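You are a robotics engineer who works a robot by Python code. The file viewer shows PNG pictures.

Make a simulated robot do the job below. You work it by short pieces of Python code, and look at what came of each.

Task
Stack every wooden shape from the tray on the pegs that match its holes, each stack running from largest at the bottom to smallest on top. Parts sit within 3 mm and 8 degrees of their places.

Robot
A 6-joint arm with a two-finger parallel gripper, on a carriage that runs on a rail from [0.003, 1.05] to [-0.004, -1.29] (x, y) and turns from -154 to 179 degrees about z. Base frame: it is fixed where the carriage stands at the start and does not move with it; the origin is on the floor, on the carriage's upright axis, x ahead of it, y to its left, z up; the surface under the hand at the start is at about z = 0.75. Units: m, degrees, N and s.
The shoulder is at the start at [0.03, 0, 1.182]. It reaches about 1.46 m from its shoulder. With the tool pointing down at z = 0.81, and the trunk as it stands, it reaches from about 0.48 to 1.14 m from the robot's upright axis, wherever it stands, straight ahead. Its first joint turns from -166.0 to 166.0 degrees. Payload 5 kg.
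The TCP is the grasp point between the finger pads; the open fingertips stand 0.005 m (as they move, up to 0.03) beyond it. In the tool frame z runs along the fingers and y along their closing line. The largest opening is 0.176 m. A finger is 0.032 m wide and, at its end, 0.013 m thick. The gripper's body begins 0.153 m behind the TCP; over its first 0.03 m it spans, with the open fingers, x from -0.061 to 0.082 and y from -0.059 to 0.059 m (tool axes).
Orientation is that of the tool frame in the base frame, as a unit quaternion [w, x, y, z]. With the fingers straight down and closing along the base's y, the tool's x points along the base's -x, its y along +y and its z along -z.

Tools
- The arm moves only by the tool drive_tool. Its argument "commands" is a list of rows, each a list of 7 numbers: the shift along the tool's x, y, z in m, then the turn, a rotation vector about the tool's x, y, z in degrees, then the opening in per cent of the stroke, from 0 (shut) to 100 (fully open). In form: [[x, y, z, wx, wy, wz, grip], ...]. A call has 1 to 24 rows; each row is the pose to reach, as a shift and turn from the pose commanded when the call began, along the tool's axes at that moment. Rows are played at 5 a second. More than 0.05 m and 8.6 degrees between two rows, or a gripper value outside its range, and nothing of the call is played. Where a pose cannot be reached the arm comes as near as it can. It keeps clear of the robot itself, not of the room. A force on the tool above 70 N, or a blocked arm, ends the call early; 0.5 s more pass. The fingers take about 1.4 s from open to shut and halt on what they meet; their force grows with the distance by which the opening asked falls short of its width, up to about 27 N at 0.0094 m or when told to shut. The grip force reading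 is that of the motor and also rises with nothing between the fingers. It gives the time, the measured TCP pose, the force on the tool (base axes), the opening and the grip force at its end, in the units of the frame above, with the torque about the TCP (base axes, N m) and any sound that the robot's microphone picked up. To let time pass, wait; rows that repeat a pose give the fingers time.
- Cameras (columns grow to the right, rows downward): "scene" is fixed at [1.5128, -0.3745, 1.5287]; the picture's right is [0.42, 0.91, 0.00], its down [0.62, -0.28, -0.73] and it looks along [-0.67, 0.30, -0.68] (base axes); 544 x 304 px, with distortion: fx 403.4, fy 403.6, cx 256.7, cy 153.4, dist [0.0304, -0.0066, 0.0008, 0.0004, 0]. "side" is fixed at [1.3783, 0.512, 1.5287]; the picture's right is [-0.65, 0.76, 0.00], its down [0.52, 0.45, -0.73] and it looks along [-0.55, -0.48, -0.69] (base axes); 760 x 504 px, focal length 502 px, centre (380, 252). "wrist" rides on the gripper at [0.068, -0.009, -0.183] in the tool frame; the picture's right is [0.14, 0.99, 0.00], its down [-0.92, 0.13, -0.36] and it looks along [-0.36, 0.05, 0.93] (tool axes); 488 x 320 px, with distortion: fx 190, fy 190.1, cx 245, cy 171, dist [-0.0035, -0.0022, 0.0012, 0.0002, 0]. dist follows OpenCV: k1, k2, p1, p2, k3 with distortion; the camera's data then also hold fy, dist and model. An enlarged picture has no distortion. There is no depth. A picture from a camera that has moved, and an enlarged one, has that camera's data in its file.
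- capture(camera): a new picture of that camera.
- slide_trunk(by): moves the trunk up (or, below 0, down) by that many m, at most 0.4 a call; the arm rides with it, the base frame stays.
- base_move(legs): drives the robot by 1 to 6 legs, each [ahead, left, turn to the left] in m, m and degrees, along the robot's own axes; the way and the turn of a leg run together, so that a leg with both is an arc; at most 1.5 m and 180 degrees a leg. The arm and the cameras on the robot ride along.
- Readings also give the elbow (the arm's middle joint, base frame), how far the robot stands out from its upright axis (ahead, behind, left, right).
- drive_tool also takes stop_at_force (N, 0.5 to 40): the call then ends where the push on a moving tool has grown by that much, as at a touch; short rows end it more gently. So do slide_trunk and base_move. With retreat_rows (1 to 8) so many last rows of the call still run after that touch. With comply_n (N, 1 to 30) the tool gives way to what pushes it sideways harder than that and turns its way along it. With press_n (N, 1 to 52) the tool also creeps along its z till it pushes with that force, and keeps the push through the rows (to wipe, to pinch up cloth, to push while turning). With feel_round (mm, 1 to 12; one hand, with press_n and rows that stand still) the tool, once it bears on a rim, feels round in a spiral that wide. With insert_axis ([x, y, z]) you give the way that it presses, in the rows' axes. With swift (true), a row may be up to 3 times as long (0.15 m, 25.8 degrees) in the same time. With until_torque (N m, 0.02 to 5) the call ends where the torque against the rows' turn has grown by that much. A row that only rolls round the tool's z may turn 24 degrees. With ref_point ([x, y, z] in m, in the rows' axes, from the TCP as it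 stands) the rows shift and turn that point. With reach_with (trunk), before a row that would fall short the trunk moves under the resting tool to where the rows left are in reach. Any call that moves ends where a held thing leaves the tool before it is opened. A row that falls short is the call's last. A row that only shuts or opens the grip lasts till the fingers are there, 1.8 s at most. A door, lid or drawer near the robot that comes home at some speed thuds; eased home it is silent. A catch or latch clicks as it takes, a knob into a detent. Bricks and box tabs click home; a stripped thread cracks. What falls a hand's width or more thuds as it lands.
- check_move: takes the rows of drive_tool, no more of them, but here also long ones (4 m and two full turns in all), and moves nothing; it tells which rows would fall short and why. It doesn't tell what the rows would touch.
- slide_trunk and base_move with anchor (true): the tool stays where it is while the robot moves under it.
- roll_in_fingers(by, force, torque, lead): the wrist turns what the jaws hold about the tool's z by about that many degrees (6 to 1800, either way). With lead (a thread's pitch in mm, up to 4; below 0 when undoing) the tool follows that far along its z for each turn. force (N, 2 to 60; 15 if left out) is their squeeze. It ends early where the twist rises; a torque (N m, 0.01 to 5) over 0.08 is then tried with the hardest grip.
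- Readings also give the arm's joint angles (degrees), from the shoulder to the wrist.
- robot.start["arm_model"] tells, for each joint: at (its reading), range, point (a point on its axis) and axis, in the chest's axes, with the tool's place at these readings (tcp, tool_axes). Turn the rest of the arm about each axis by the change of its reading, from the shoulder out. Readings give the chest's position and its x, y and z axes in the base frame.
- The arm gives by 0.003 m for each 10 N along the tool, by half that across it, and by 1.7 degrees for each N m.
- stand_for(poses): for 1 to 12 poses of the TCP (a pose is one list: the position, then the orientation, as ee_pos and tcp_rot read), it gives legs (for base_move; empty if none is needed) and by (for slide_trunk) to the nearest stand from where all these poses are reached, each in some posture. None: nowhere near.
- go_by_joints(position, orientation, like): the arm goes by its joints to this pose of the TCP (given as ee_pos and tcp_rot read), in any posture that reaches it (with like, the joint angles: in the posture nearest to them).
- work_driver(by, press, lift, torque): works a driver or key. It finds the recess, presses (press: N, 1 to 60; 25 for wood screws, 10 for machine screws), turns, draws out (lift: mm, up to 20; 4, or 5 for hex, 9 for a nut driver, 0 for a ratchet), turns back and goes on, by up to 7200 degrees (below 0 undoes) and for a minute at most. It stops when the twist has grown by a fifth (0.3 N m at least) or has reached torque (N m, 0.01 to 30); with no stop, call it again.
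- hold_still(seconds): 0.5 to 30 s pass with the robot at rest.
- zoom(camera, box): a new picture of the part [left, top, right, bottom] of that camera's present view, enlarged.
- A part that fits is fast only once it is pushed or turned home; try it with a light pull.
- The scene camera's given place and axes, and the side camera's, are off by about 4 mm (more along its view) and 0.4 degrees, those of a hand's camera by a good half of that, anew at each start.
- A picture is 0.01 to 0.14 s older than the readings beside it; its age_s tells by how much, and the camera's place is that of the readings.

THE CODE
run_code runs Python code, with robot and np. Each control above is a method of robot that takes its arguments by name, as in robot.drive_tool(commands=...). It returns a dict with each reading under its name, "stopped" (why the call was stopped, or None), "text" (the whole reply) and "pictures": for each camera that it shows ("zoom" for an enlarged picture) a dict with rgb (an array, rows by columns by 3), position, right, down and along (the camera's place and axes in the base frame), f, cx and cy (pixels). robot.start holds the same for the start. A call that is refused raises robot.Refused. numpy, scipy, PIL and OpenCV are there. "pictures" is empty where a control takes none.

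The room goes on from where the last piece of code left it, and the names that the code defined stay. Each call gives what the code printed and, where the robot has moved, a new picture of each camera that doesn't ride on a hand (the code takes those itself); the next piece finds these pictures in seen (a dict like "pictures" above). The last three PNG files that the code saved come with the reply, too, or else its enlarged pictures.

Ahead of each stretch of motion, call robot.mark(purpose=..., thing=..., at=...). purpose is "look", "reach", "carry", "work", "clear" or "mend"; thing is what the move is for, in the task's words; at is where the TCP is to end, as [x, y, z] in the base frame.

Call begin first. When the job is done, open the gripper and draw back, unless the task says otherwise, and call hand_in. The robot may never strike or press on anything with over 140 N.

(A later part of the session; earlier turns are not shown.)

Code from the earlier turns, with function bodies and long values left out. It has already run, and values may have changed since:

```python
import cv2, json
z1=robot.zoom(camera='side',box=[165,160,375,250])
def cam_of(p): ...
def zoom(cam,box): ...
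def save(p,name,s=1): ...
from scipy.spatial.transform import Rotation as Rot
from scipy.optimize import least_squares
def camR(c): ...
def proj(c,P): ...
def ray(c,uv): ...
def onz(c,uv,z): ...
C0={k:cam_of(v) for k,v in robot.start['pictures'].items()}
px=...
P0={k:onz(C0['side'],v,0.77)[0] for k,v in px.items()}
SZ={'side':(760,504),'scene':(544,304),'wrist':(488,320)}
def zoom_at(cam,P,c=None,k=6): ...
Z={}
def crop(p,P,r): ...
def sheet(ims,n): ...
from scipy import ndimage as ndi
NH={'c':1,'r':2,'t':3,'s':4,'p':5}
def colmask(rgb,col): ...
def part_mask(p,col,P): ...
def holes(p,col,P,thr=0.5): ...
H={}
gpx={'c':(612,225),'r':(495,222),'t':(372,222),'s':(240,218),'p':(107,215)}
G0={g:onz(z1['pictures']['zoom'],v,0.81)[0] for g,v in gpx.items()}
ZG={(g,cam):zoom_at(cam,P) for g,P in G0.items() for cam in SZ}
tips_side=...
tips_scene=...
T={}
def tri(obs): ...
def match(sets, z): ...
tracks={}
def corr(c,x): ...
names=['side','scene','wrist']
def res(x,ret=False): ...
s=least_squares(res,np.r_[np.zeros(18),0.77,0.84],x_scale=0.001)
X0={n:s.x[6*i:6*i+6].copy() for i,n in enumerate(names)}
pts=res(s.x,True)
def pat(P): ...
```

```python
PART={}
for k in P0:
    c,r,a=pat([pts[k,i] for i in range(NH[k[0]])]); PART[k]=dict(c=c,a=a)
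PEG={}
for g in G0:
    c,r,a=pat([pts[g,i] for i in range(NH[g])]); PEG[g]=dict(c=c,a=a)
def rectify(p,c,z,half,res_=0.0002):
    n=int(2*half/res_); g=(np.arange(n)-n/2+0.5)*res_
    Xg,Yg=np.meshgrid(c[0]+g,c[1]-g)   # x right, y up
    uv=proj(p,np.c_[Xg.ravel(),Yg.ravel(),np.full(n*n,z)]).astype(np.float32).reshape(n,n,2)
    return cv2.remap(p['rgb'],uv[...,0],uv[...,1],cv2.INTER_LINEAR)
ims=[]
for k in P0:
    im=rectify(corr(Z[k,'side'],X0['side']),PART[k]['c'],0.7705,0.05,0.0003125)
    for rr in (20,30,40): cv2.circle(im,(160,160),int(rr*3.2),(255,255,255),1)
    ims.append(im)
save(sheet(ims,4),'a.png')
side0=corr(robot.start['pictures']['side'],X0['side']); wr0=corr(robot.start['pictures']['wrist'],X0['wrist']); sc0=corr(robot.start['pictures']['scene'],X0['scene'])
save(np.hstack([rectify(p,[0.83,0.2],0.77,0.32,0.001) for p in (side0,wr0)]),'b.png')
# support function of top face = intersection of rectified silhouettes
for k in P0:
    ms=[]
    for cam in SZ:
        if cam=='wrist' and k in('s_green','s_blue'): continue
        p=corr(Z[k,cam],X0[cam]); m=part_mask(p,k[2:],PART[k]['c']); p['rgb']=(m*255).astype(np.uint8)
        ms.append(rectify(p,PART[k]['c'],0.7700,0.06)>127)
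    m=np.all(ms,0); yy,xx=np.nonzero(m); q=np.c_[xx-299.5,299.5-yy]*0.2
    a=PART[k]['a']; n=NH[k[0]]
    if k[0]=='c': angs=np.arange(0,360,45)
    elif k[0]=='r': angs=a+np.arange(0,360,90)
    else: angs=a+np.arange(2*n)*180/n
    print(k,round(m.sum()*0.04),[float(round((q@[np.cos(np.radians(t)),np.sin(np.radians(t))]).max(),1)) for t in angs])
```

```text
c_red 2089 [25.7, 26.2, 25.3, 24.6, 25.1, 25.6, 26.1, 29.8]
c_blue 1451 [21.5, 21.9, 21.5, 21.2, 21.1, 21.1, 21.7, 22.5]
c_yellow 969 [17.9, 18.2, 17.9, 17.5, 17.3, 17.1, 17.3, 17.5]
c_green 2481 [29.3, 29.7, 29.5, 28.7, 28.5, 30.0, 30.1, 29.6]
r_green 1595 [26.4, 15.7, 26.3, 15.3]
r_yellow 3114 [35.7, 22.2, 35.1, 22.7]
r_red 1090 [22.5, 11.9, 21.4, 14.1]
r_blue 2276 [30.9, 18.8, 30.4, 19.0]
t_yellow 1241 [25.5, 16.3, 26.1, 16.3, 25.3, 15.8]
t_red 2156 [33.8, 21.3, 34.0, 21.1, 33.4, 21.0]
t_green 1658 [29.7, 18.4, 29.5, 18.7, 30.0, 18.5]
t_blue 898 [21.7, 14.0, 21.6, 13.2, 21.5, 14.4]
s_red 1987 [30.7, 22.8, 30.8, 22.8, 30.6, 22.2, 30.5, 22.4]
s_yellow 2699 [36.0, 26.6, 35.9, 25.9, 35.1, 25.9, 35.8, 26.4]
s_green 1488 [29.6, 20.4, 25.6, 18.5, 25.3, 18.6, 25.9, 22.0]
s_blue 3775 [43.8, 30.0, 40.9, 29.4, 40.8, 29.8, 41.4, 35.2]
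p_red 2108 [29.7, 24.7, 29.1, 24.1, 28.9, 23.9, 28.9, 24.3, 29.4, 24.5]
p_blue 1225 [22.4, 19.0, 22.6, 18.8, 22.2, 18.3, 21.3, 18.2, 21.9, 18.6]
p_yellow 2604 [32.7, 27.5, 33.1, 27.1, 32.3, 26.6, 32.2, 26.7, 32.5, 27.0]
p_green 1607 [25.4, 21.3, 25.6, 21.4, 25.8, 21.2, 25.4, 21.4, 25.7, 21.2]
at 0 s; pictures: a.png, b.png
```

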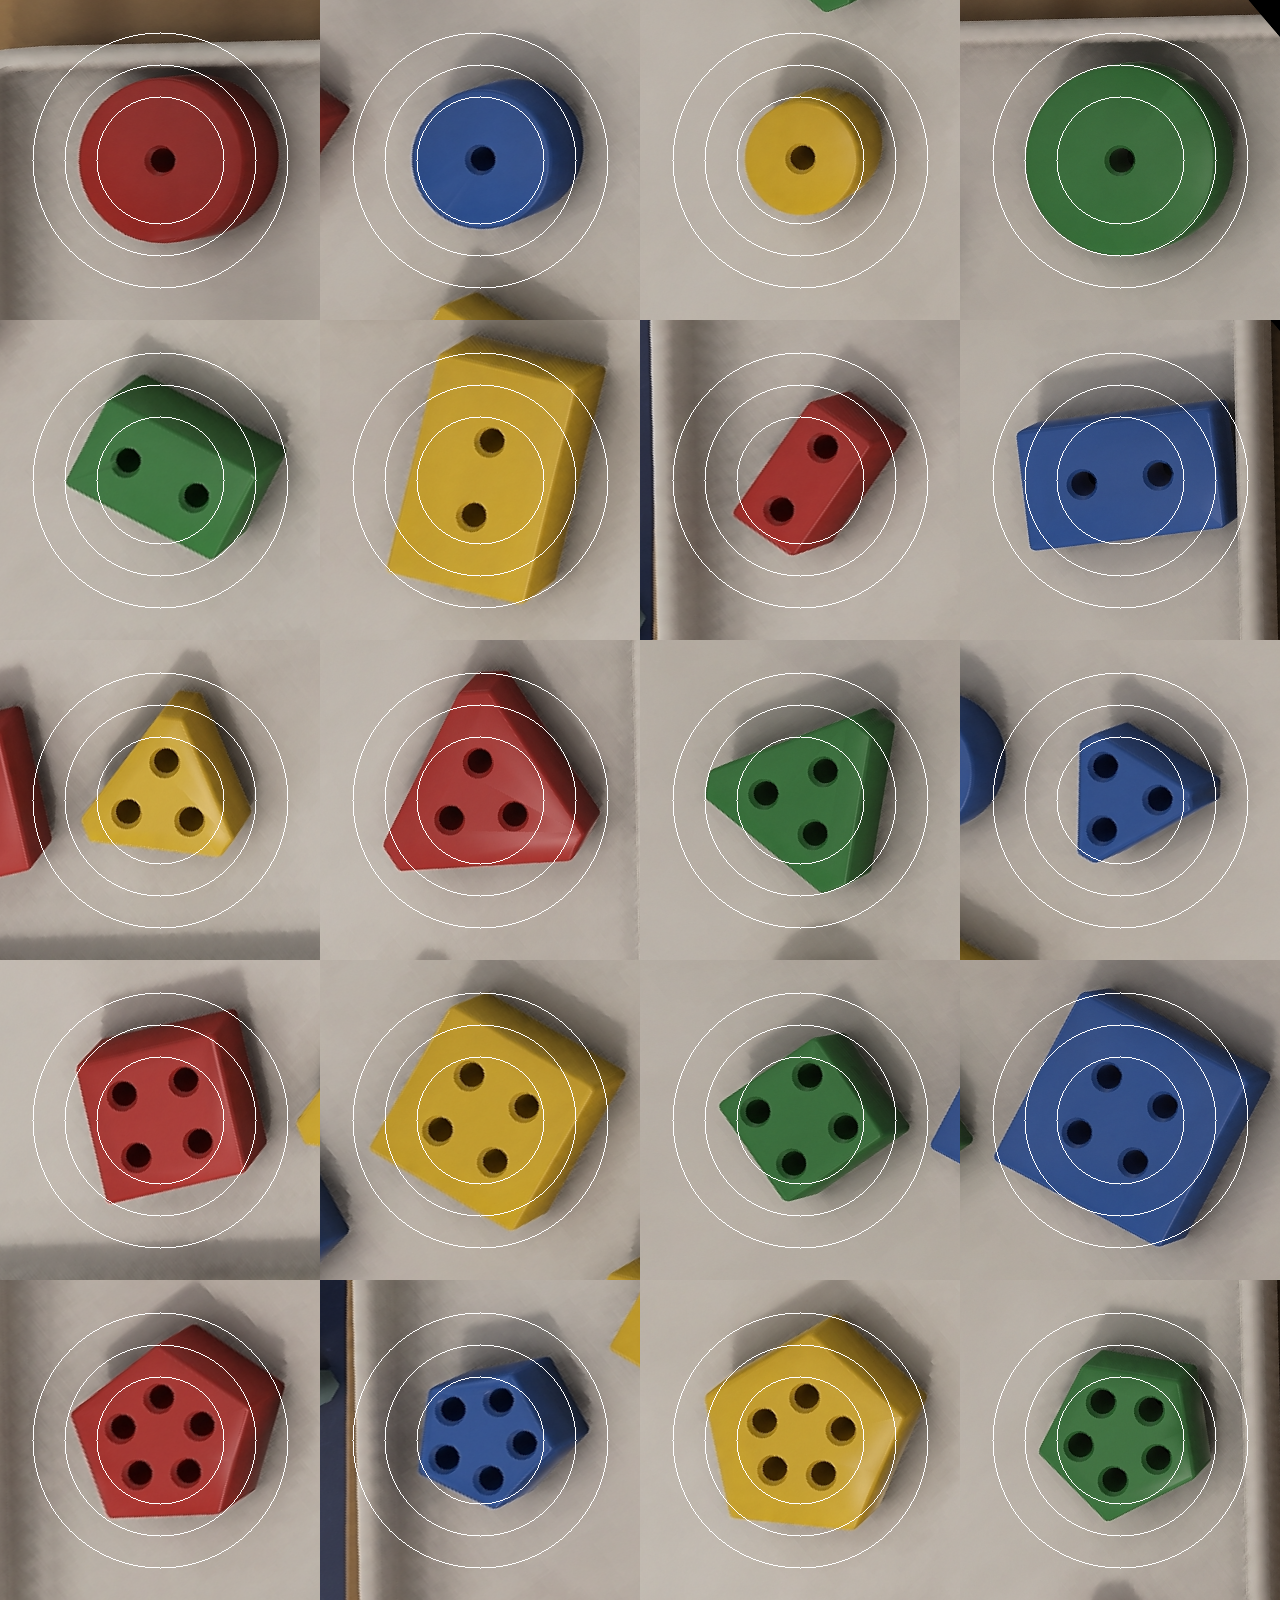

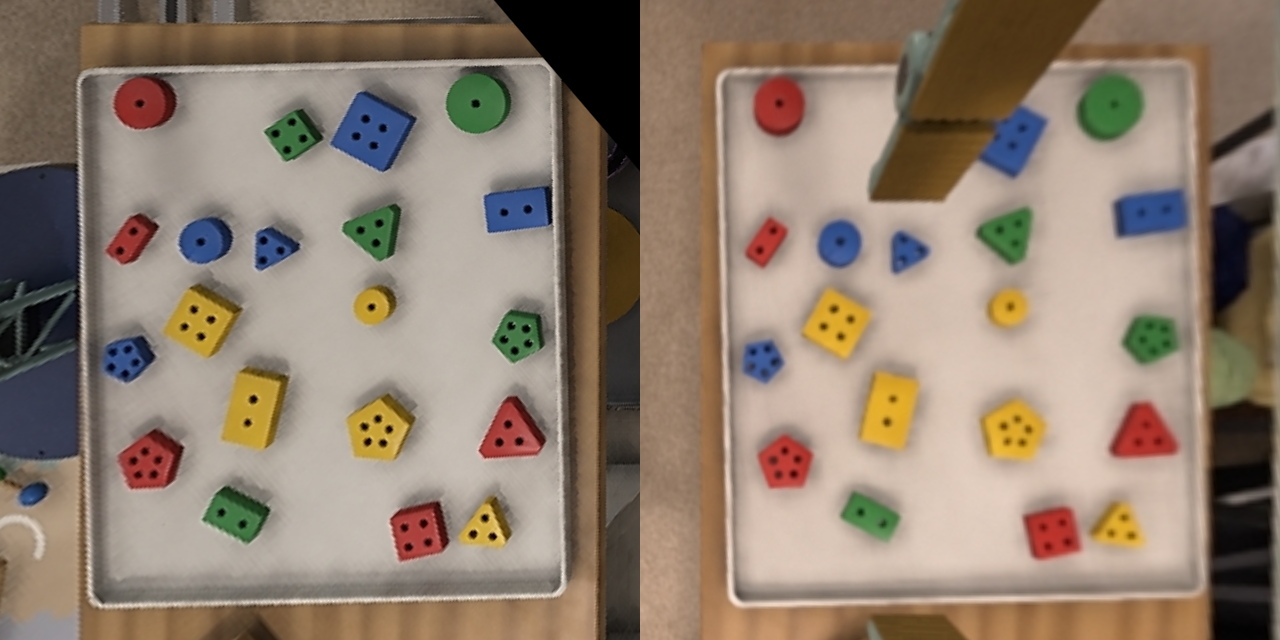

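```python
DIM={'c_green':(29.5,),'c_red':(25.5,),'c_blue':(21.5,),'c_yellow':(17.5,),
'r_yellow':(35.3,22.3),'r_blue':(30.7,18.9),'r_green':(26.3,15.5),'r_red':(21.9,12.0),
't_red':(33.8,21.1),'t_green':(29.7,18.5),'t_yellow':(25.7,16.1),'t_blue':(21.6,13.6),
's_blue':(29.8,),'s_yellow':(26.1,),'s_red':(22.4,),'s_green':(18.6,),
'p_yellow':(32.7,27.0),'p_red':(29.2,24.2),'p_green':(25.6,21.3),'p_blue':(22.1,18.5)}
def e2(t): t=np.radians(t); return np.stack([np.cos(t),np.sin(t)],-1)
def outline(k,c=(0,0),a=0):
    d=np.array(DIM[k])/1000; g=k[0]
    if g=='c': q=d[0]*e2(np.arange(0,360,10.))
    if g=='r': q=np.array([[1,1],[-1,1],[-1,-1],[1,-1]])*d
    if g=='s': q=d[0]*2**.5*e2(np.arange(0,360,90.))
    if g=='p': q=d[1]/np.cos(np.pi/5)*e2(np.arange(0,360,72.))
    if g=='t':
        h=(2*d[1]-d[0])*np.tan(np.pi/6); q=np.vstack([[d[0]*e2(t)-h*e2(t+90),d[0]*e2(t)+h*e2(t+90)] for t in (0,120,240)])
    return q@np.array([e2(a),e2(a+90)])+np.array(c[:2])
# top and bottom heights by silhouette support
dirs=e2(np.arange(0,360,10.))
for k in ['r_yellow','s_yellow','c_blue','p_yellow','t_green','s_red']:
    data=[]
    for cam in SZ:
        p=corr(Z[k,cam],X0[cam]); m=part_mask(p,k[2:],PART[k]['c']); yy,xx=np.nonzero(m); data.append((p,(np.c_[xx,yy]@dirs.T).max(0)))
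    def f(x):
        o=outline(k,x[:2],PART[k]['a']); V=np.vstack([np.c_[o,np.full(len(o),x[2])],np.c_[o,np.full(len(o),x[3])]])
        return np.concatenate([(proj(p,V)@dirs.T).max(0)-s_-x[4] for p,s_ in data])
    r=least_squares(f,[*PART[k]['c'][:2],0.77,0.757,0],x_scale=[.001]*4+[1]); print(k,((r.x[:2]-PART[k]['c'][:2])*1000).round(2),r.x[2:].round(4),np.std(r.fun).round(2))
# peg base height
for cam,t,r in (('side',(231,313),150),('scene',(217,271),140)):
    p=corr(ZG['c',cam],X0[cam]); uv=(np.array(t)+0.5)/1.5-0.5-(r-0.5)+proj(ZG['c',cam],G0['c'])[0]
    zs=np.arange(0.76,0.8,0.0001); e=np.linalg.norm(proj(p,np.c_[np.tile(PEG['c']['c'][:2],(len(zs),1)),zs])-uv,axis=1); print(cam,zs[e.argmin()],e.min())
ims=[]
for k in ('c_red','c_green'):
    for cam in SZ:
        p=corr(zoom_at(cam,PART[k]['c'],k=4),X0[cam]); im=rectify(p,PART[k]['c'],0.77,0.09,0.0004)
        for g in range(25,450,50): cv2.line(im,(g,0),(g,449),(0,255,255),1) if g==225 else None; cv2.line(im,(g,220),(g,230),(0,255,255),1); cv2.line(im,(220,g),(230,g),(0,255,255),1)
        ims.append(im)
save(sheet(ims,3),'a.png')
fs=zoom('side',[360,50,580,196]); fc=zoom('scene',[225,0,355,73]); save(fs,'b.png'); save(fc,'c.png',1.5)
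```

```text
r_yellow [0.13 0.03] [0.7699 0.7608 1.5667] 1.23
s_yellow [ 0.27 -0.13] [0.7699 0.7607 1.6655] 1.66
c_blue [0.19 0.25] [0.7703 0.7583 0.1092] 0.63
p_yellow [-0.28  0.22] [0.7694 0.7611 0.9016] 1.71
t_green [ 0.11 -0.01] [0.77   0.7585 0.6879] 0.52
s_red [0.13 0.21] [0.7704 0.7579 1.9749] 0.69
side 0.7821999999999976 0.46717328470088
scene 0.7813999999999977 0.41834929820817823
at 0 s; pictures: a.png, b.png, c.png
```

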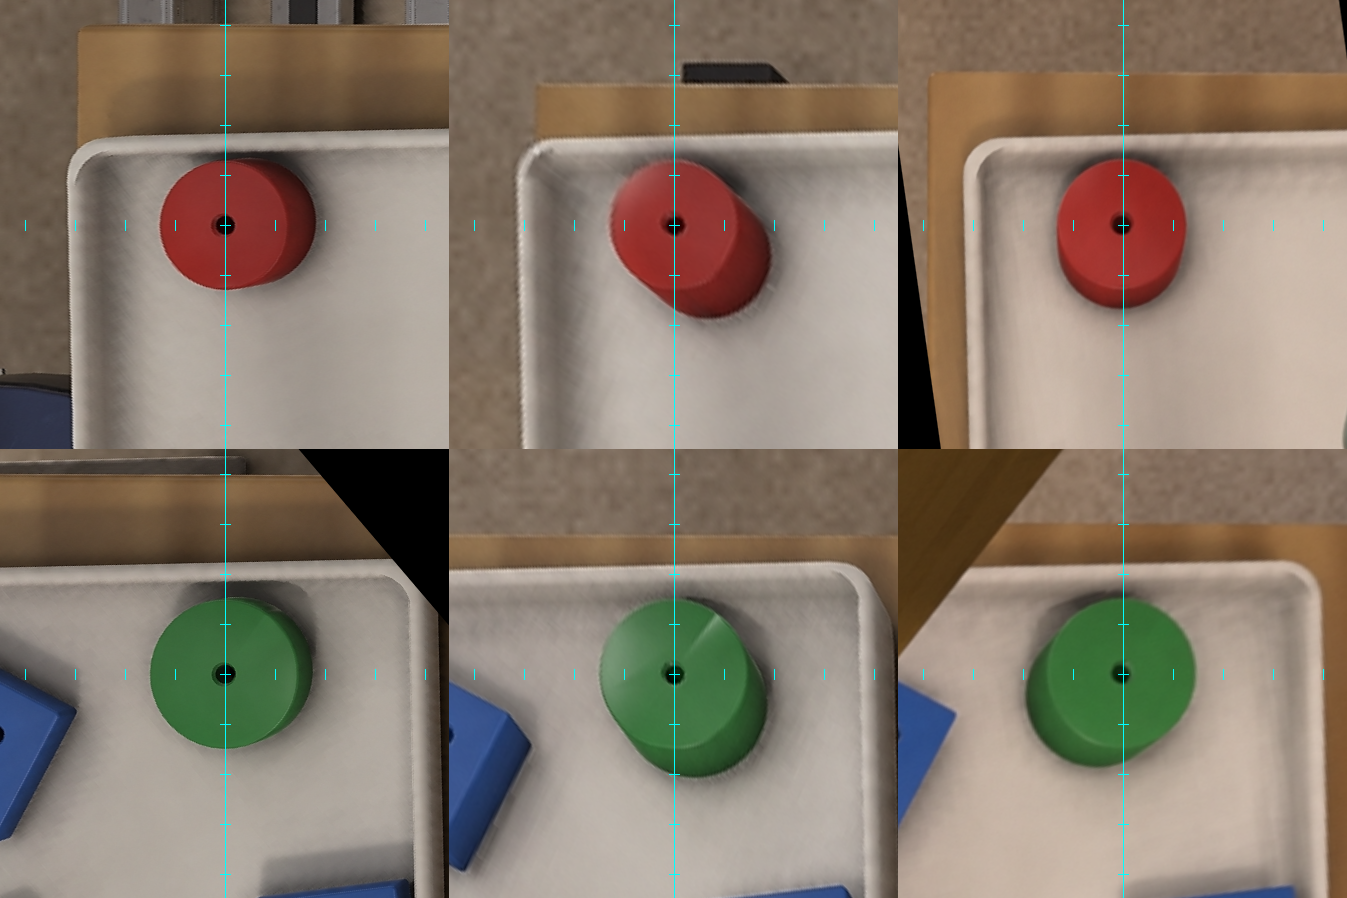

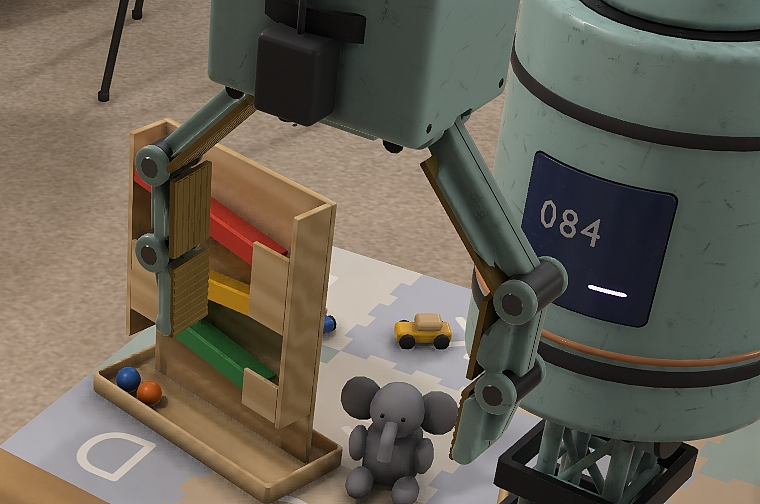

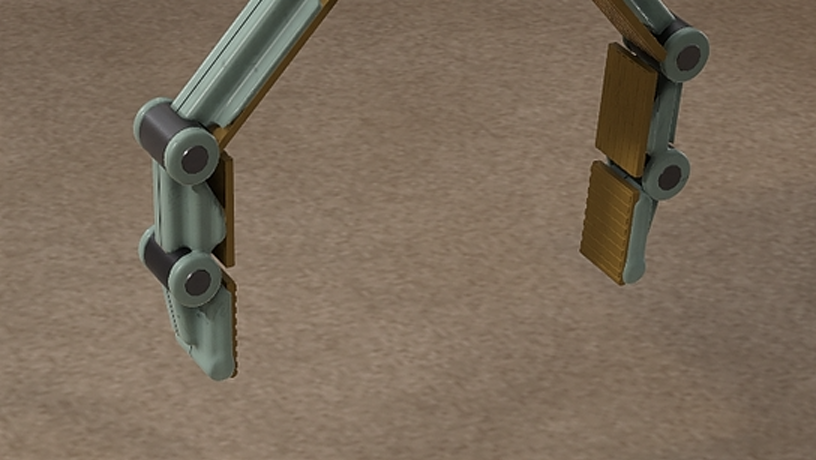

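```python
fs_=corr(fs,X0['side']); fc_=corr(fc,X0['scene'])
ee=np.array(robot.start['ee_pos'])
for a_,b_ in [((148,166),(194,160)),((146,256),(197,283)),((511,305),(688,55)),((492,396),(669,175))]:
    P=tri([(fs_,a_),(fc_,(np.array(b_)+.5)/1.5-.5)]); print((P-ee).round(4),proj(fs_,P)-a_)
def ony(c,uv,y):
    d=ray(c,uv); return c['position']+d*((y-c['position'][1])/d[:,1])[:,None]
print(ony(fs_,[(173,335),(207,314)],ee[1]-0.088)-ee); print(ony(fc_,np.array([(581,252),(620,284)])/1.5,ee[1]+0.088)-ee)
TRAY=np.array([[0.594,0.447],[1.060,0.457],[1.071,-0.070],[0.606,-0.080]])
def pdist(A,B):
    A32=(A*1000).astype(np.float32);B32=(B*1000).astype(np.float32)
    def dens(Q): return np.vstack([np.linspace(Q[i],Q[(i+1)%len(Q)],8) for i in range(len(Q))])
    return min(min(-cv2.pointPolygonTest(B32,(float(p[0]),float(p[1])),True) for p in dens(A32)),min(-cv2.pointPolygonTest(A32,(float(p[0]),float(p[1])),True) for p in B32))
def fingers(c,psi,w,th=0.016):
    u=e2(psi);v=e2(psi+90)
    return [np.array([c[:2]+s*u*d+v*t for d,t in ((w/2,-.016),(w/2,.016),(w/2+th,.016),(w/2+th,-.016))]) for s in(1,-1)]
def span(k,rel):
    q=outline(k)@e2(rel)
    if k[0]=='p': q=np.clip(q,-DIM[k][0]/1000,DIM[k][0]/1000)
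    return q.max()-q.min(),(q.max()+q.min())/2
def rels(k):
    g=k[0]
    return {'c':np.arange(0,360,10.),'r':np.arange(0,360,90.),'t':np.arange(0,360,60.),'s':np.arange(45,360,90.),'p':np.arange(0,360,36.)}[g]
def wrap(a,m=360): return (a+m/2)%m-m/2
def clear_tray(k,psi,left,extra=0.014):
    w,off=span(k,psi-PART[k]['a']); F=fingers(PART[k]['c'][:2]+off*e2(psi),psi,w+extra)
    d=min(cv2.pointPolygonTest((TRAY*1000).astype(np.float32),(float(p[0]*1000),float(p[1]*1000)),True) for f in F for p in f)
    for o in left:
        if o!=k and np.linalg.norm(PART[o]['c']-PART[k]['c'])<0.16: d=min(d,min(pdist(f,outline(o,PART[o]['c'],PART[o]['a'])) for f in F))
    return d
ORDER=[k for g in 'rctsp' for k in DIM if k[0]==g]
for i,k in enumerate(ORDER):
    o=[]
    for rel in rels(k):
        psi=wrap(PART[k]['a']+rel-80)+80
        if -45<psi<185 and (k[0]!='c' or -15<psi<95): o.append((round(psi),round(clear_tray(k,psi,ORDER[i:])),round(span(k,rel)[0]*1000)))
    print(k,sorted(o))
```

```text
[ 0.0165 -0.1079  0.0923] [[-0.15311642  0.5600385 ]]
[ 0.0171 -0.1068  0.042 ] [[ 0.22835825 -0.76571567]]
[0.0165 0.1063 0.0923] [[ 0.40370766 -1.17053037]]
[0.0159 0.1053 0.0422] [[ 0.36643839 -1.01837071]]
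[[ 0.01521332 -0.088      -0.00072098]
 [-0.0157696  -0.088      -0.00159638]]
[[-0.01565998  0.088      -0.00247097]
 [ 0.01571009  0.088      -0.00217807]]
r_yellow [(-14, 26, 45), (76, 29, 71), (166, 26, 45)]
r_blue [(7, -18, 61), (97, 17, 38)]
r_green [(-27, 25, 53), (63, 39, 31), (153, 25, 53)]
r_red [(-35, 2, 24), (55, 0, 44), (145, 2, 24)]
c_green [(-10, 12, 59), (0, 13, 59), (10, 14, 59), (20, 6, 59), (30, -1, 59), (40, -7, 59), (50, -12, 59), (60, -15, 59), (70, -17, 59), (80, -16, 59), (90, -15, 59)]
c_red [(-10, 5, 51), (0, 7, 51), (10, 5, 51), (20, 0, 51), (30, -7, 51), (40, -12, 51), (50, -17, 51), (60, -19, 51), (70, -21, 51), (80, -20, 51), (90, -18, 51)]
c_blue [(-10, 8, 43), (0, 10, 43), (10, 8, 43), (20, 7, 43), (30, 8, 43), (40, 11, 43), (50, 3, 43), (60, 1, 43), (70, 3, 43), (80, 3, 43), (90, 1, 43)]
c_yellow [(-10, 38, 35), (0, 34, 35), (10, 29, 35), (20, 25, 35), (30, 19, 35), (40, 12, 35), (50, 7, 35), (60, 3, 35), (70, 5, 35), (80, 6, 35), (90, 6, 35)]
t_red [(-27, -9, 55), (33, 3, 55), (93, 15, 55), (153, -9, 55)]
t_green [(-9, 28, 48), (51, 14, 48), (111, 18, 48), (171, 28, 48)]
t_yellow [(-37, 7, 42), (23, -6, 42), (83, 21, 42), (143, 7, 42)]
t_blue [(-1, 41, 35), (59, 28, 35), (119, 46, 35), (179, 41, 35)]
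s_blue [(-28, 11, 60), (62, 11, 60), (152, 11, 60)]
s_yellow [(-30, 31, 52), (60, 15, 52), (150, 31, 52)]
s_red [(13, 35, 45), (103, 12, 45)]
s_green [(35, 30, 37), (125, 23, 37)]
p_yellow [(-24, 127, 60), (12, 123, 60), (48, 111, 60), (84, 111, 60), (120, 107, 60), (156, 127, 60)]
p_red [(-16, -1, 53), (20, 4, 53), (56, 10, 53), (92, 29, 53), (128, 12, 53), (164, -1, 53)]
p_green [(-27, -12, 47), (9, -7, 47), (45, -8, 47), (81, 15, 47), (117, 5, 47), (153, -12, 47)]
p_blue [(-43, -11, 41), (-7, -11, 41), (29, -15, 41), (65, 0, 41), (101, 10, 41), (137, -11, 41), (173, -11, 41)]
at 0 s; pictures: none, as the robot has not moved
```

```python
ST=robot.start; LOG=[]
def pose(r=None):
    r=r or ST; q=r['tcp_rot']; return np.array(r['ee_pos'],float),Rot.from_quat([q[1],q[2],q[3],q[0]]).as_matrix()
def Rpsi(psi):
    y=np.r_[e2(psi),0]; z=np.array([0,0,-1.]); return np.c_[np.cross(y,z),y,z]
def psi_of(R): return wrap(np.degrees(np.arctan2(R[1,1],R[0,1]))-80)+80
def pct(w): return float(np.clip(w/0.176*100,0,100))
GRIP=100.
def status(tag=''):
    p,R=pose(); print(tag,'t',ST['time_s'],'p',p.round(4),'psi',round(psi_of(R),2),'tilt',np.degrees(R[:2,2]).round(2),'F',ST['ft_force'],'M',ST['moment'],'w',ST['gripper_width'],'gf',ST['finger_force'],'stop',ST['stopped'])
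def rows_for(W):
    p,R=pose(); rows=[]
    for P,psi,g in W:
        rows.append([float(v) for v in np.r_[R.T@(np.array(P)-p),np.degrees(Rot.from_matrix(R.T@Rpsi(psi)).as_rotvec()),g]])
    return rows
def play(rows,**kw):
    global ST,GRIP
    ST=robot.drive_tool(commands=rows,**kw); GRIP=rows[-1][6]; LOG.append({k:v for k,v in ST.items() if k!='pictures'}); return ST
def smooth_path(V,rad):
    V=[np.array(v,float) for v in V]; out=[V[0]]
    for i in range(1,len(V)-1):
        a,b=V[i-1]-V[i],V[i+1]-V[i]; la,lb=np.linalg.norm(a),np.linalg.norm(b); ra,rb=rad[i-1]
        A=V[i]+a/la*min(ra,la); B=V[i]+b/lb*min(rb,lb)
        out+=[(1-t)**2*A+2*t*(1-t)*V[i]+t*t*B for t in np.linspace(0,1,20)]
    out.append(V[-1]); return np.array(out)
def timed(path,psi1,g1=None,turn=(0,0),grip=(0,0),vmax=0.047,acc=0.016,end=0.006):
    s=np.r_[0,np.cumsum(np.linalg.norm(np.diff(path,axis=0),axis=1))]; L=s[-1]
    psi0=psi_of(pose()[1]); g0=GRIP; g1=g0 if g1 is None else g1
    u=np.linspace(0,L,1500)
    def ramp(u,m):
        x=np.clip((u-m[0])/max(L-m[0]-m[1],1e-6),0,1); return 0.6*x+0.4*x*x*(3-2*x)
    ps=psi0+(psi1-psi0)*ramp(u,turn)
    v=np.minimum(vmax,7.8/np.maximum(np.abs(np.gradient(ps,u)),1e-6))
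    v=np.minimum(v,np.sqrt(0.003**2+2*acc*u)); v=np.minimum(v,np.sqrt(0.001**2+2*0.8*acc*(L-u)))
    t=np.r_[0,np.cumsum(np.diff(u)/((v[1:]+v[:-1])/2))]; n=int(np.ceil(t[-1]))
    us=np.interp(np.arange(1,n+1)/n*t[-1],t,u)
    return [(np.array([np.interp(x,s,path[:,j]) for j in range(3)]),psi0+(psi1-psi0)*ramp(x,turn),g0+(g1-g0)*ramp(x,grip)) for x in us]
def run(W,**kw):
    while W:
        n=len(W) if len(W)<=24 else min(24,len(W)-2)
        play(rows_for(W[:n]),**kw); W=W[n:]
        if ST['stopped']: break
    return ST
k='r_yellow'; psi=PART[k]['a']+90; tgt=np.r_[PART[k]['c'][:2],0.822]
p,R=pose()
W=timed(smooth_path([p,tgt+[0,0,0.08],tgt],[(0.12,0.06)]),psi,pct(0.0446+0.016),turn=(0,0.01),grip=(0,0.02))
print(len(W)); print(robot.check_move(commands=rows_for(W))['text'])
robot.mark(purpose='reach',thing='largest rectangle (yellow)',at=[float(tgt[0]),float(tgt[1]),0.789])
run(W); status(); print(ST['text']); print(ST['pictures'].keys())
def wristcam(): return robot.capture(camera='wrist')['pictures']['wrist']
wc=wristcam(); tip=pose()[0]-[0,0,0.03]
zw=zoom_at('wrist',PART[k]['c'],wc,k=3.5); zs=zoom_at('side',tip); zc=zoom_at('scene',tip,k=5)
save(zw,'a.png',2);save(zs,'b.png');save(zc,'c.png',1.5)
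```

```text
12
every row is in reach
 t 2.8 p [0.7615 0.1097 0.8198] psi 166.6 tilt [-0.11 -0.23] F [-0.7, 0.4, -0.8] M [0.02, 0.06, -0.01] w 0.0603 gf 0.0 stop None
time_s: 2.8
ee_pos: [0.7615, 0.1097, 0.8198]
tcp_rot: [-0.002, -0.62, 0.785, -0.001]
ft_force: [-0.7, 0.4, -0.8]
moment: [0.02, 0.06, -0.01]
gripper_width: 0.0603
finger_force: 0.0
joint angles: [-8.6, 49.2, 0.0, 108.7, -0.5, 22.3, -67.5]
elbow: [0.5475, 0.0769, 1.5706]
joints allow a turn about the tool's z of: [240.0, -100.0]
trunk travel left (down, up): [-0.149, 0.201]
robot x, y, heading: [-0.001, 0.0031, -0.0]
stands out: [0.828, 0.247, 1.28, 1.521]
chest position: [0.0011, -0.0, 1.1817]
chest axes: [[1.0, 0.0, -0.0001], [0.0, 1.0, 0.0], [0.0001, 0.0, 1.0]]
dict_keys([])
at 3 s; pictures: scene, side, a.png, b.png, c.png
```

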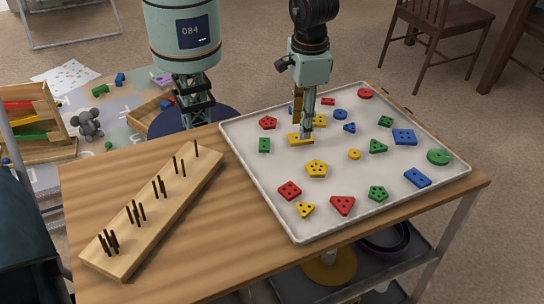

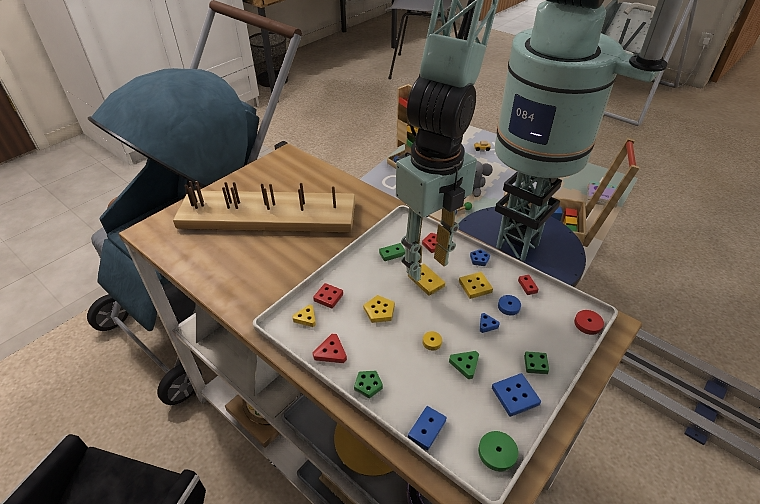

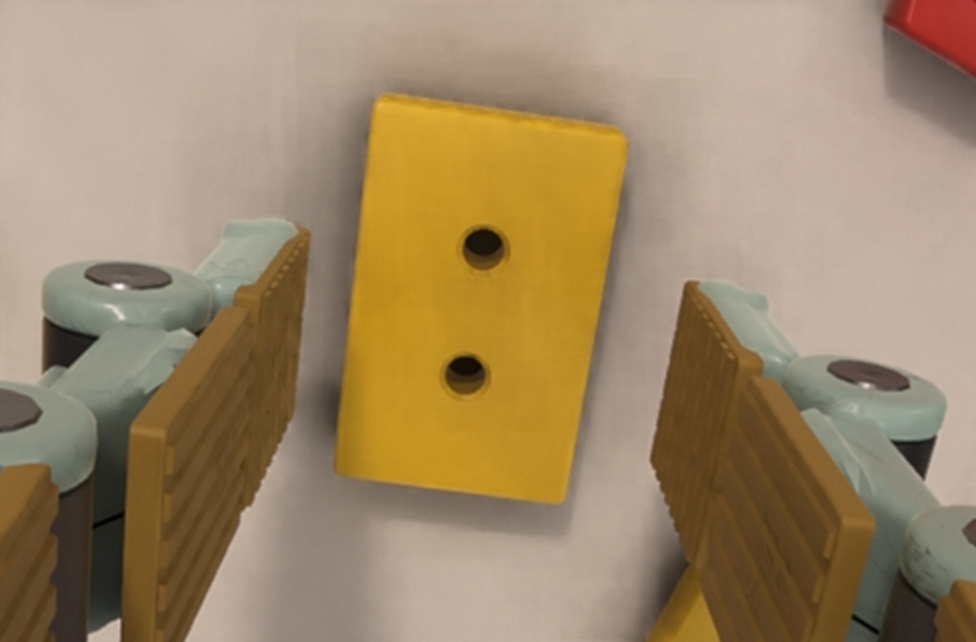

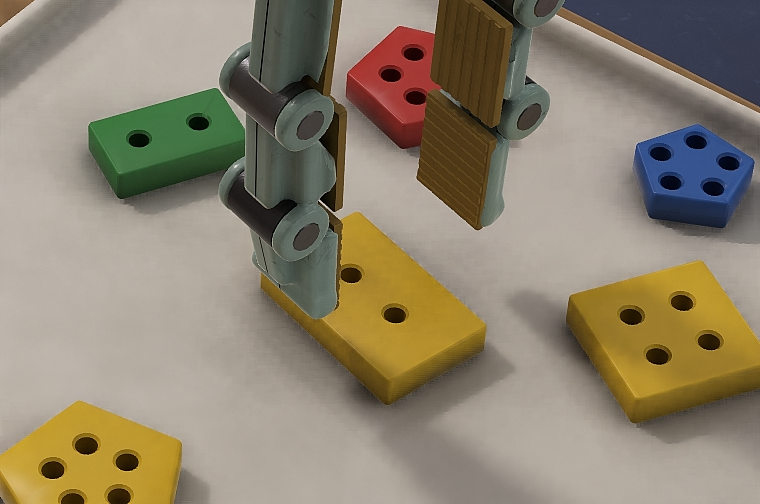

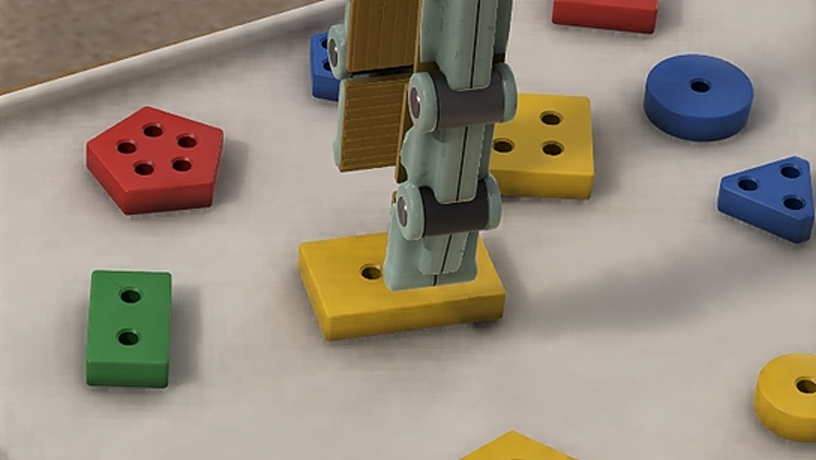

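```python
r_=robot.capture(camera='wrist'); print(r_.keys()); print(cam_of(r_['pictures']['wrist']))
p,R=pose(); ps,Rs=pose(robot.start)
print('cam in tool',R.T@(wc['position']-p),Rs.T@(C0['wrist']['position']-ps))
def onplane(c,uv,P,n):
    d=ray(c,uv); return c['position']+d*(((P-c['position'])@n)/(d@n))[:,None]
for c,uv in ((corr(zs,X0['side']),[(417,180),(479,229)]),(corr(zc,X0['scene']),(np.array([(342,171)])+.5)/1.5-.5),(corr(zw,X0['wrist']),(np.array([(686,283),(651,459)])+.5)/2-.5)):
    Q=onplane(c,uv,p+R[:,1]*0.03015,R[:,1]); print(((Q-p)@R).round(4),Q[:,2].round(4))
Q=onplane(corr(zw,X0['wrist']),(np.array([(309,231),(294,413)])+.5)/2-.5,p-R[:,1]*0.03015,R[:,1]); print(((Q-p)@R).round(4),Q[:,2].round(4))
P=tri([(corr(zs,X0['side']),(417,180)),(corr(zc,X0['scene']),(np.array((342,171))+.5)/1.5-.5)]); print(P,(P-p)@R)
Q=onz(corr(zw,X0['wrist']),(np.array([(484,248),(465,374.5)])+.5)/2-.5,0.7696); print(pat(Q),PART[k])
```

```text
dict_keys(['stopped', 'text', 'taken', 'pictures'])
{'position': array([0.7551, 0.0432, 1.0039]), 'right': array([-0.9954,  0.0965,  0.003 ]), 'down': array([0.0911, 0.9293, 0.3579]), 'along': array([ 0.0317,  0.3564, -0.9338]), 'f': 190.0, 'cx': 245.0, 'cy': 171.0, 'fy': 190.1, 'dist': array([-0.0035, -0.0022,  0.0012,  0.0002,  0.    ]), 'model': 'radial', 'age_s': 0.115}
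cam in tool [ 0.06697866 -0.00901357 -0.18381685] [ 0.06658107 -0.00953318 -0.1819    ]
[[ 0.013   0.0301  0.0224]
 [-0.0193  0.0301  0.0205]] [0.7975 0.7992]
[[0.0163 0.0301 0.0227]] [0.7972]
[[ 0.0171  0.0302  0.0248]
 [-0.014   0.0302  0.025 ]] [0.7952 0.7948]
[[ 0.0188 -0.0302  0.0182]
 [-0.0122 -0.0302  0.0205]] [0.8016 0.7992]
[0.72619379 0.10223693 0.79472257] [0.01532978 0.0325937  0.02517442]
(array([0.76346667, 0.1086202 , 0.7696    ]), np.float64(0.012051461616347639), np.float64(75.99072057028965)) {'c': array([0.76090595, 0.11026627, 0.76934318]), 'a': np.float64(76.44508371492856)}
at 3 s; pictures: none, as the robot has not moved
```

```python
# TCP pose from the hand camera's data (steadier than ee_pos)
_am=robot.start['arm_model']; _R0=np.array(_am['tool_axes']).T; _U,_,_V=np.linalg.svd(_R0); _R0=_U@_V
_p0=np.array(_am['tcp'])+robot.start['chest position']
CAM_OFF=_R0.T@(C0['wrist']['position']-_p0); CAM_ROT=_R0.T@camR(C0['wrist']); print(CAM_OFF)
def pose_from(c):
    R=camR(c)@CAM_ROT.T; return c['position']-R@CAM_OFF,R
WC=wc
def pose(r=None): return pose_from(WC)
def play(rows,**kw):
    global ST,GRIP,WC
    ST=robot.drive_tool(commands=rows,**kw); GRIP=rows[-1][6]; LOG.append({k:v for k,v in ST.items() if k!='pictures'}); WC=wristcam(); return ST
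status()
HR={'c':0,'r':0.012,'t':0.0115,'s':0.014,'p':0.013}
def holepts(g,c,a):
    n=NH[g]; return np.c_[c[:2]+HR[g]*e2(a+np.arange(n)*360/n),np.full(n,c[2])]
def sample(img,uv): return ndi.map_coordinates(img,[uv[:,1],uv[:,0]],order=1,mode='nearest')
def fit_hole(p,V,P,r0=0.0039):
    P=P.copy(); D=e2(np.arange(0,360,7.5))
    for wdt in (0.0016,0.0008,0.0005):
        rs=np.arange(r0-wdt,r0+wdt,0.00004)
        Q=(P[:2]+D[:,None,:]*rs[None,:,None]).reshape(-1,2)
        I=sample(V,proj(p,np.c_[Q,np.full(len(Q),P[2])])).reshape(len(D),-1)
        G=ndi.gaussian_filter1d(I,3,axis=1,order=1,mode='nearest'); rr=rs[G.argmax(1)]
        A=np.c_[D,np.ones(len(D))]; w=np.ones(len(D))
        for _ in range(6):
            x=np.linalg.lstsq(A*w[:,None],rr*w,rcond=None)[0]; e=rr-A@x; w=1/np.sqrt(1+(e/0.00012)**2)
        P[:2]+=x[:2]
    return P,x[2],np.median(np.abs(e))
def find_holes(p,g,c,a,search=0.007,da=(0,)):
    V=p['rgb'].max(2).astype(float); best=None
    gs=np.arange(-search,search+1e-9,0.0005); S=np.array(np.meshgrid(gs,gs)).reshape(2,-1).T
    inn=np.vstack([[0,0],0.0015*e2(np.arange(0,360,90.)),0.003*e2(np.arange(0,360,45.))]); out=0.0055*e2(np.arange(0,360,30.))
    for d in da:
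        Hh=holepts(g,c,a+d)
        def val(o):
            Q=(S[:,None,None,:]+Hh[None,:,None,:2]+o[None,None]).reshape(-1,2)
            return np.log(sample(V,proj(p,np.c_[Q,np.full(len(Q),c[2])]))+15).reshape(len(S),-1)
        vo=val(out); sc=vo.mean(1)-val(inn).mean(1)-vo.std(1)
        if best is None or sc.max()>best[0]: best=(sc.max(),Hh+np.r_[S[sc.argmax()],0])
    return best[0],[fit_hole(p,V,h) for h in best[1]]
OBS=[]   # (key, index, camera name, camera, uv)
X={n:v.copy() for n,v in X0.items()}
def add_part(k,name,pic,verbose=False):
    p=corr(pic,X[name]); sc,hs=find_holes(p,k[0],PART[k]['c'],PART[k]['a'])
    ok=sc>0.35 and all(0.0033<r<0.0045 and e<0.00022 for P,r,e in hs)
    if verbose or not ok: print(k,name,ok,round(sc,2),[(round(r*1e3,2),round(e*1e3,2)) for P,r,e in hs],((np.mean([h[0] for h in hs],0)-PART[k]['c'])*1e3).round(1))
    if ok:
        for i,(P,r,e) in enumerate(hs): OBS.append((k,i,name,cam_of(pic),proj(p,P)[0]))
    return ok
np.set_printoptions(suppress=True,linewidth=200,legacy='1.25')
for k in PART:
    for cam in SZ: add_part(k,cam,Z[k,cam])
for g in PEG:
    Hh=holepts(g,PEG[g]['c'],PEG[g]['a'])
    for i in range(NH[g]):
        j=int(np.argmin(np.linalg.norm(Hh-pts[g,i],axis=1)))
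        for n,c,u in tracks[g,i]: OBS.append((g,j,n,c,u))
def inview(c,P,m=25):
    u,v=proj(c,P)[0]; return np.dot(P-c['position'],c['along'])>0.05 and m<u<488-m and m<v<255
for k in PART:
    if inview(WC,PART[k]['c']): add_part(k,'wrist',zoom_at('wrist',PART[k]['c'],WC),True)
def BA(verbose=True):
    keys=list(PART)+list(PEG); ki={k:i for i,k in enumerate(keys)}; ALL={**PART,**PEG}
    oi=np.array([ki[o[0]] for o in OBS]); ang=np.array([o[1]*360/NH[o[0][0]] for o in OBS]); rad=np.array([HR[o[0][0]] for o in OBS]); isp=np.array([len(o[0])==1 for o in OBS])
    ci=np.array([names.index(o[2]) for o in OBS]); Rc=np.array([camR(o[3]) for o in OBS]); pc=np.array([o[3]['position'] for o in OBS]); f=np.array([o[3]['f'] for o in OBS]); uv=np.array([o[4]-[o[3]['cx'],o[3]['cy']] for o in OBS])
    def fun(x):
        Xc=x[:18].reshape(3,6); K=x[20:].reshape(-1,3)
        P=np.c_[K[oi,:2]+rad[:,None]*e2(np.degrees(K[oi,2])+ang),np.where(isp,x[19],x[18])]
        q=np.einsum('ni,nij->nj',P-pc,Rc)-Xc[ci,:3]; q=np.einsum('ni,nij->nj',q,Rot.from_rotvec(Xc[:,3:]).as_matrix()[ci])
        e=(q[:,:2]-uv/f[:,None]*q[:,2:])/0.0002
        pr=Xc/np.array([[0.003]*3+[0.005]*3])/np.array([[1],[1],[0.6]])
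        return np.r_[e.ravel(),pr.ravel()]
    x0=np.r_[np.concatenate([X[n] for n in names]),PART['c_red']['c'][2],PEG['c']['c'][2],np.concatenate([[*ALL[k]['c'][:2],np.radians(ALL[k]['a'])] for k in keys])]
    s=least_squares(fun,x0,x_scale=0.001,loss='soft_l1',f_scale=2)
    for i,n in enumerate(names): X[n]=s.x[6*i:6*i+6]
    for k,v in zip(keys,s.x[20:].reshape(-1,3)):
        ALL[k]['c']=np.r_[v[:2],s.x[19 if len(k)==1 else 18]]; ALL[k]['a']=0 if k[0]=='c' else np.degrees(v[2])
    e=s.fun[:-18].reshape(-1,2)*0.2
    if verbose:
        for i,n in enumerate(names): print(n,(X[n][:3]*1000).round(1),np.degrees(X[n][3:]).round(2),'rms mm',np.sqrt((e[ci==i]**2).mean()).round(3))
        print('z',s.x[18:20].round(4)); print({g:(PEG[g]['c'][:2].round(4).tolist(),round(PEG[g]['a'],1)) for g in PEG})
BA(); print(PART['r_yellow'])
p,R=pose()
for sg,uv in ((1,[(686,283),(651,459)]),(-1,[(309,231),(294,413)])):
    print((onplane(corr(zw,X['wrist']),(np.array(uv)+.5)/2-.5,p+sg*R[:,1]*0.03015,R[:,1])-p)@R)
P=tri([(corr(zs,X['side']),(417,180)),(corr(zc,X['scene']),(np.array((342,171))+.5)/1.5-.5)]); print(P,(P-p)@R)
```

```text
[ 0.06778259 -0.00849322 -0.18260678]
 t 2.8 p [0.7623 0.1105 0.8211] psi 166.47 tilt [-0.13 -0.17] F [-0.7, 0.4, -0.8] M [0.02, 0.06, -0.01] w 0.0603 gf 0.0 stop None
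s_green wrist False -0.06 [(3.86, 0.22), (3.93, 0.2), (3.82, 0.23), (3.71, 0.2)] [-7.3 -6.   0. ]
c_blue wrist True 0.95 [(3.76, 0.03)] [ 2.8 -1.4  0. ]
c_yellow wrist False -0.03 [(3.81, 0.22)] [3.5 2.1 0. ]
r_green wrist True 1.06 [(3.8, 0.01), (3.8, 0.0)] [ 2.3 -1.6  0. ]
r_yellow wrist True 1.11 [(3.78, 0.02), (3.79, 0.02)] [ 2.7 -1.4  0. ]
r_red wrist False -0.01 [(3.98, 0.2), (4.0, 0.14)] [5.4 0.3 0. ]
t_yellow wrist True 0.89 [(3.79, 0.02), (3.8, 0.0), (3.8, 0.0)] [ 2.9 -1.8  0. ]
t_red wrist True 0.87 [(3.76, 0.03), (3.77, 0.02), (3.78, 0.02)] [ 2.9 -1.8  0. ]
t_blue wrist True 0.77 [(3.77, 0.03), (3.78, 0.02), (3.77, 0.03)] [ 3.  -1.2  0. ]
s_red wrist True 1.03 [(3.81, 0.01), (3.81, 0.01), (3.8, 0.01), (3.81, 0.02)] [ 2.6 -1.8  0. ]
s_yellow wrist False -0.0 [(3.78, 0.02), (4.03, 0.16), (3.82, 0.18), (4.05, 0.21)] [ 3.1 -1.   0. ]
p_red wrist True 1.16 [(3.78, 0.02), (3.78, 0.02), (3.78, 0.02), (3.78, 0.02), (3.79, 0.01)] [ 2.4 -1.5  0. ]
p_blue wrist True 0.98 [(3.8, 0.03), (3.83, 0.03), (3.79, 0.01), (3.79, 0.02), (3.79, 0.01)] [ 2.6 -1.   0. ]
p_yellow wrist True 0.95 [(3.79, 0.01), (3.78, 0.02), (3.78, 0.02), (3.79, 0.02), (3.79, 0.01)] [ 2.7 -1.6  0. ]
p_green wrist True 0.83 [(3.72, 0.06), (3.73, 0.07), (3.73, 0.05), (3.74, 0.03), (3.74, 0.04)] [ 2.7 -2.   0. ]
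side [1.4 3.2 0.6] [0.15 0.03 0.37] rms mm 0.052
scene [ 0.3 -1.2 -4.1] [-0.13  0.14  0.05] rms mm 0.064
wrist [-0.3  2.5  1.1] [-0.07  0.11  0.03] rms mm 0.099
z [0.7696 0.8424]
{'c': ([0.7282, -0.189], 0), 'r': ([0.7759, -0.2492], 38.1), 't': ([0.8259, -0.3127], 38.2), 's': ([0.8798, -0.3807], -7.0), 'p': ([0.9337, -0.4488], -33.9)}
{'c': array([0.76347113, 0.11124456, 0.76959182]), 'a': 76.36887820466521}
[[ 0.01728964  0.03015     0.01966431]
 [-0.01265975  0.03015     0.01957217]]
[[ 0.01450562 -0.03015     0.03162381]
 [-0.01859253 -0.03015     0.03481526]]
[0.7281531  0.10286337 0.79452516] [0.01534418 0.03133765 0.02664759]
at 3 s; pictures: 110_zoom.png, 111_zoom.png, 112_zoom.png
```

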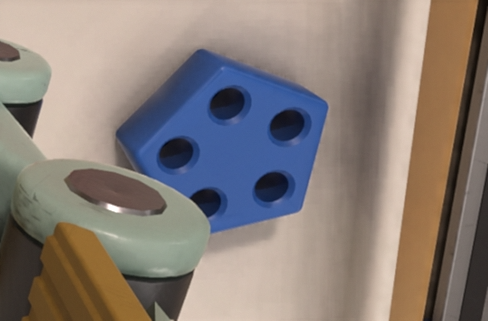

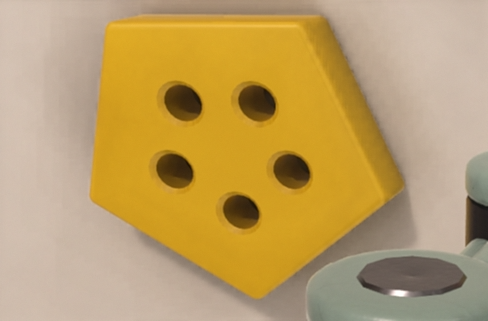

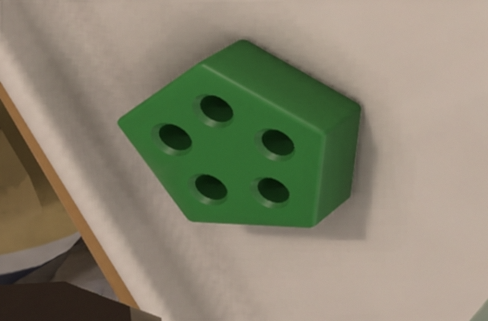

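```python
k='r_yellow'; psi=PART[k]['a']+90; ZG_=0.7895
tgt=np.r_[PART[k]['c'][:2]-0.001*e2(psi),ZG_]; p,R=pose()
W=timed(smooth_path([p,tgt+[0,0,0.015],tgt],[(0.01,0.005)]),psi,acc=0.008)
W.append((tgt,psi,pct(0.0446-0.009)))
print(len(W)); run(W); status()
zw=zoom_at('wrist',PART[k]['c'],WC,k=4); zs=zoom_at('side',PART[k]['c']); zc=zoom_at('scene',PART[k]['c'])
save(zw,'a.png',2);save(zs,'b.png');save(zc,'c.png',1.5)
for n,z in (('wrist',zw),('side',zs),('scene',zc)):
    sc,hs=find_holes(corr(z,X[n]),'r',PART[k]['c'],PART[k]['a']); print(n,sc,hs)
```

```text
5
 t 4.7 p [0.7646 0.1121 0.7897] psi 166.5 tilt [0.33 0.38] F [0.7, -0.9, 0.4] M [-0.01, 0.02, -0.03] w 0.0448 gf 24.6 stop None
wrist 0.9360285454924201 [(array([0.76659607, 0.12351904, 0.76959182]), 0.0037768207820849035, 2.0419828704446247e-05), (array([0.76099302, 0.10016992, 0.76959182]), 0.0037681066593686, 1.3551492074919975e-05)]
side 0.6055167744264452 [(array([0.76698045, 0.12268295, 0.76959182]), 0.0037817119776047924, 5.811832059452555e-05), (array([0.76137914, 0.09935792, 0.76959182]), 0.0038079801089275465, 0.00012527334618213392)]
scene -0.03403466856504023 [(array([0.76354962, 0.12110081, 0.76959182]), 0.0038827826502254663, 0.00022601832405016076), (array([0.76029027, 0.09914925, 0.76959182]), 0.003986766997605802, 0.00016067216674600475)]
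at 5 s; pictures: scene, side, a.png, b.png, c.png
```

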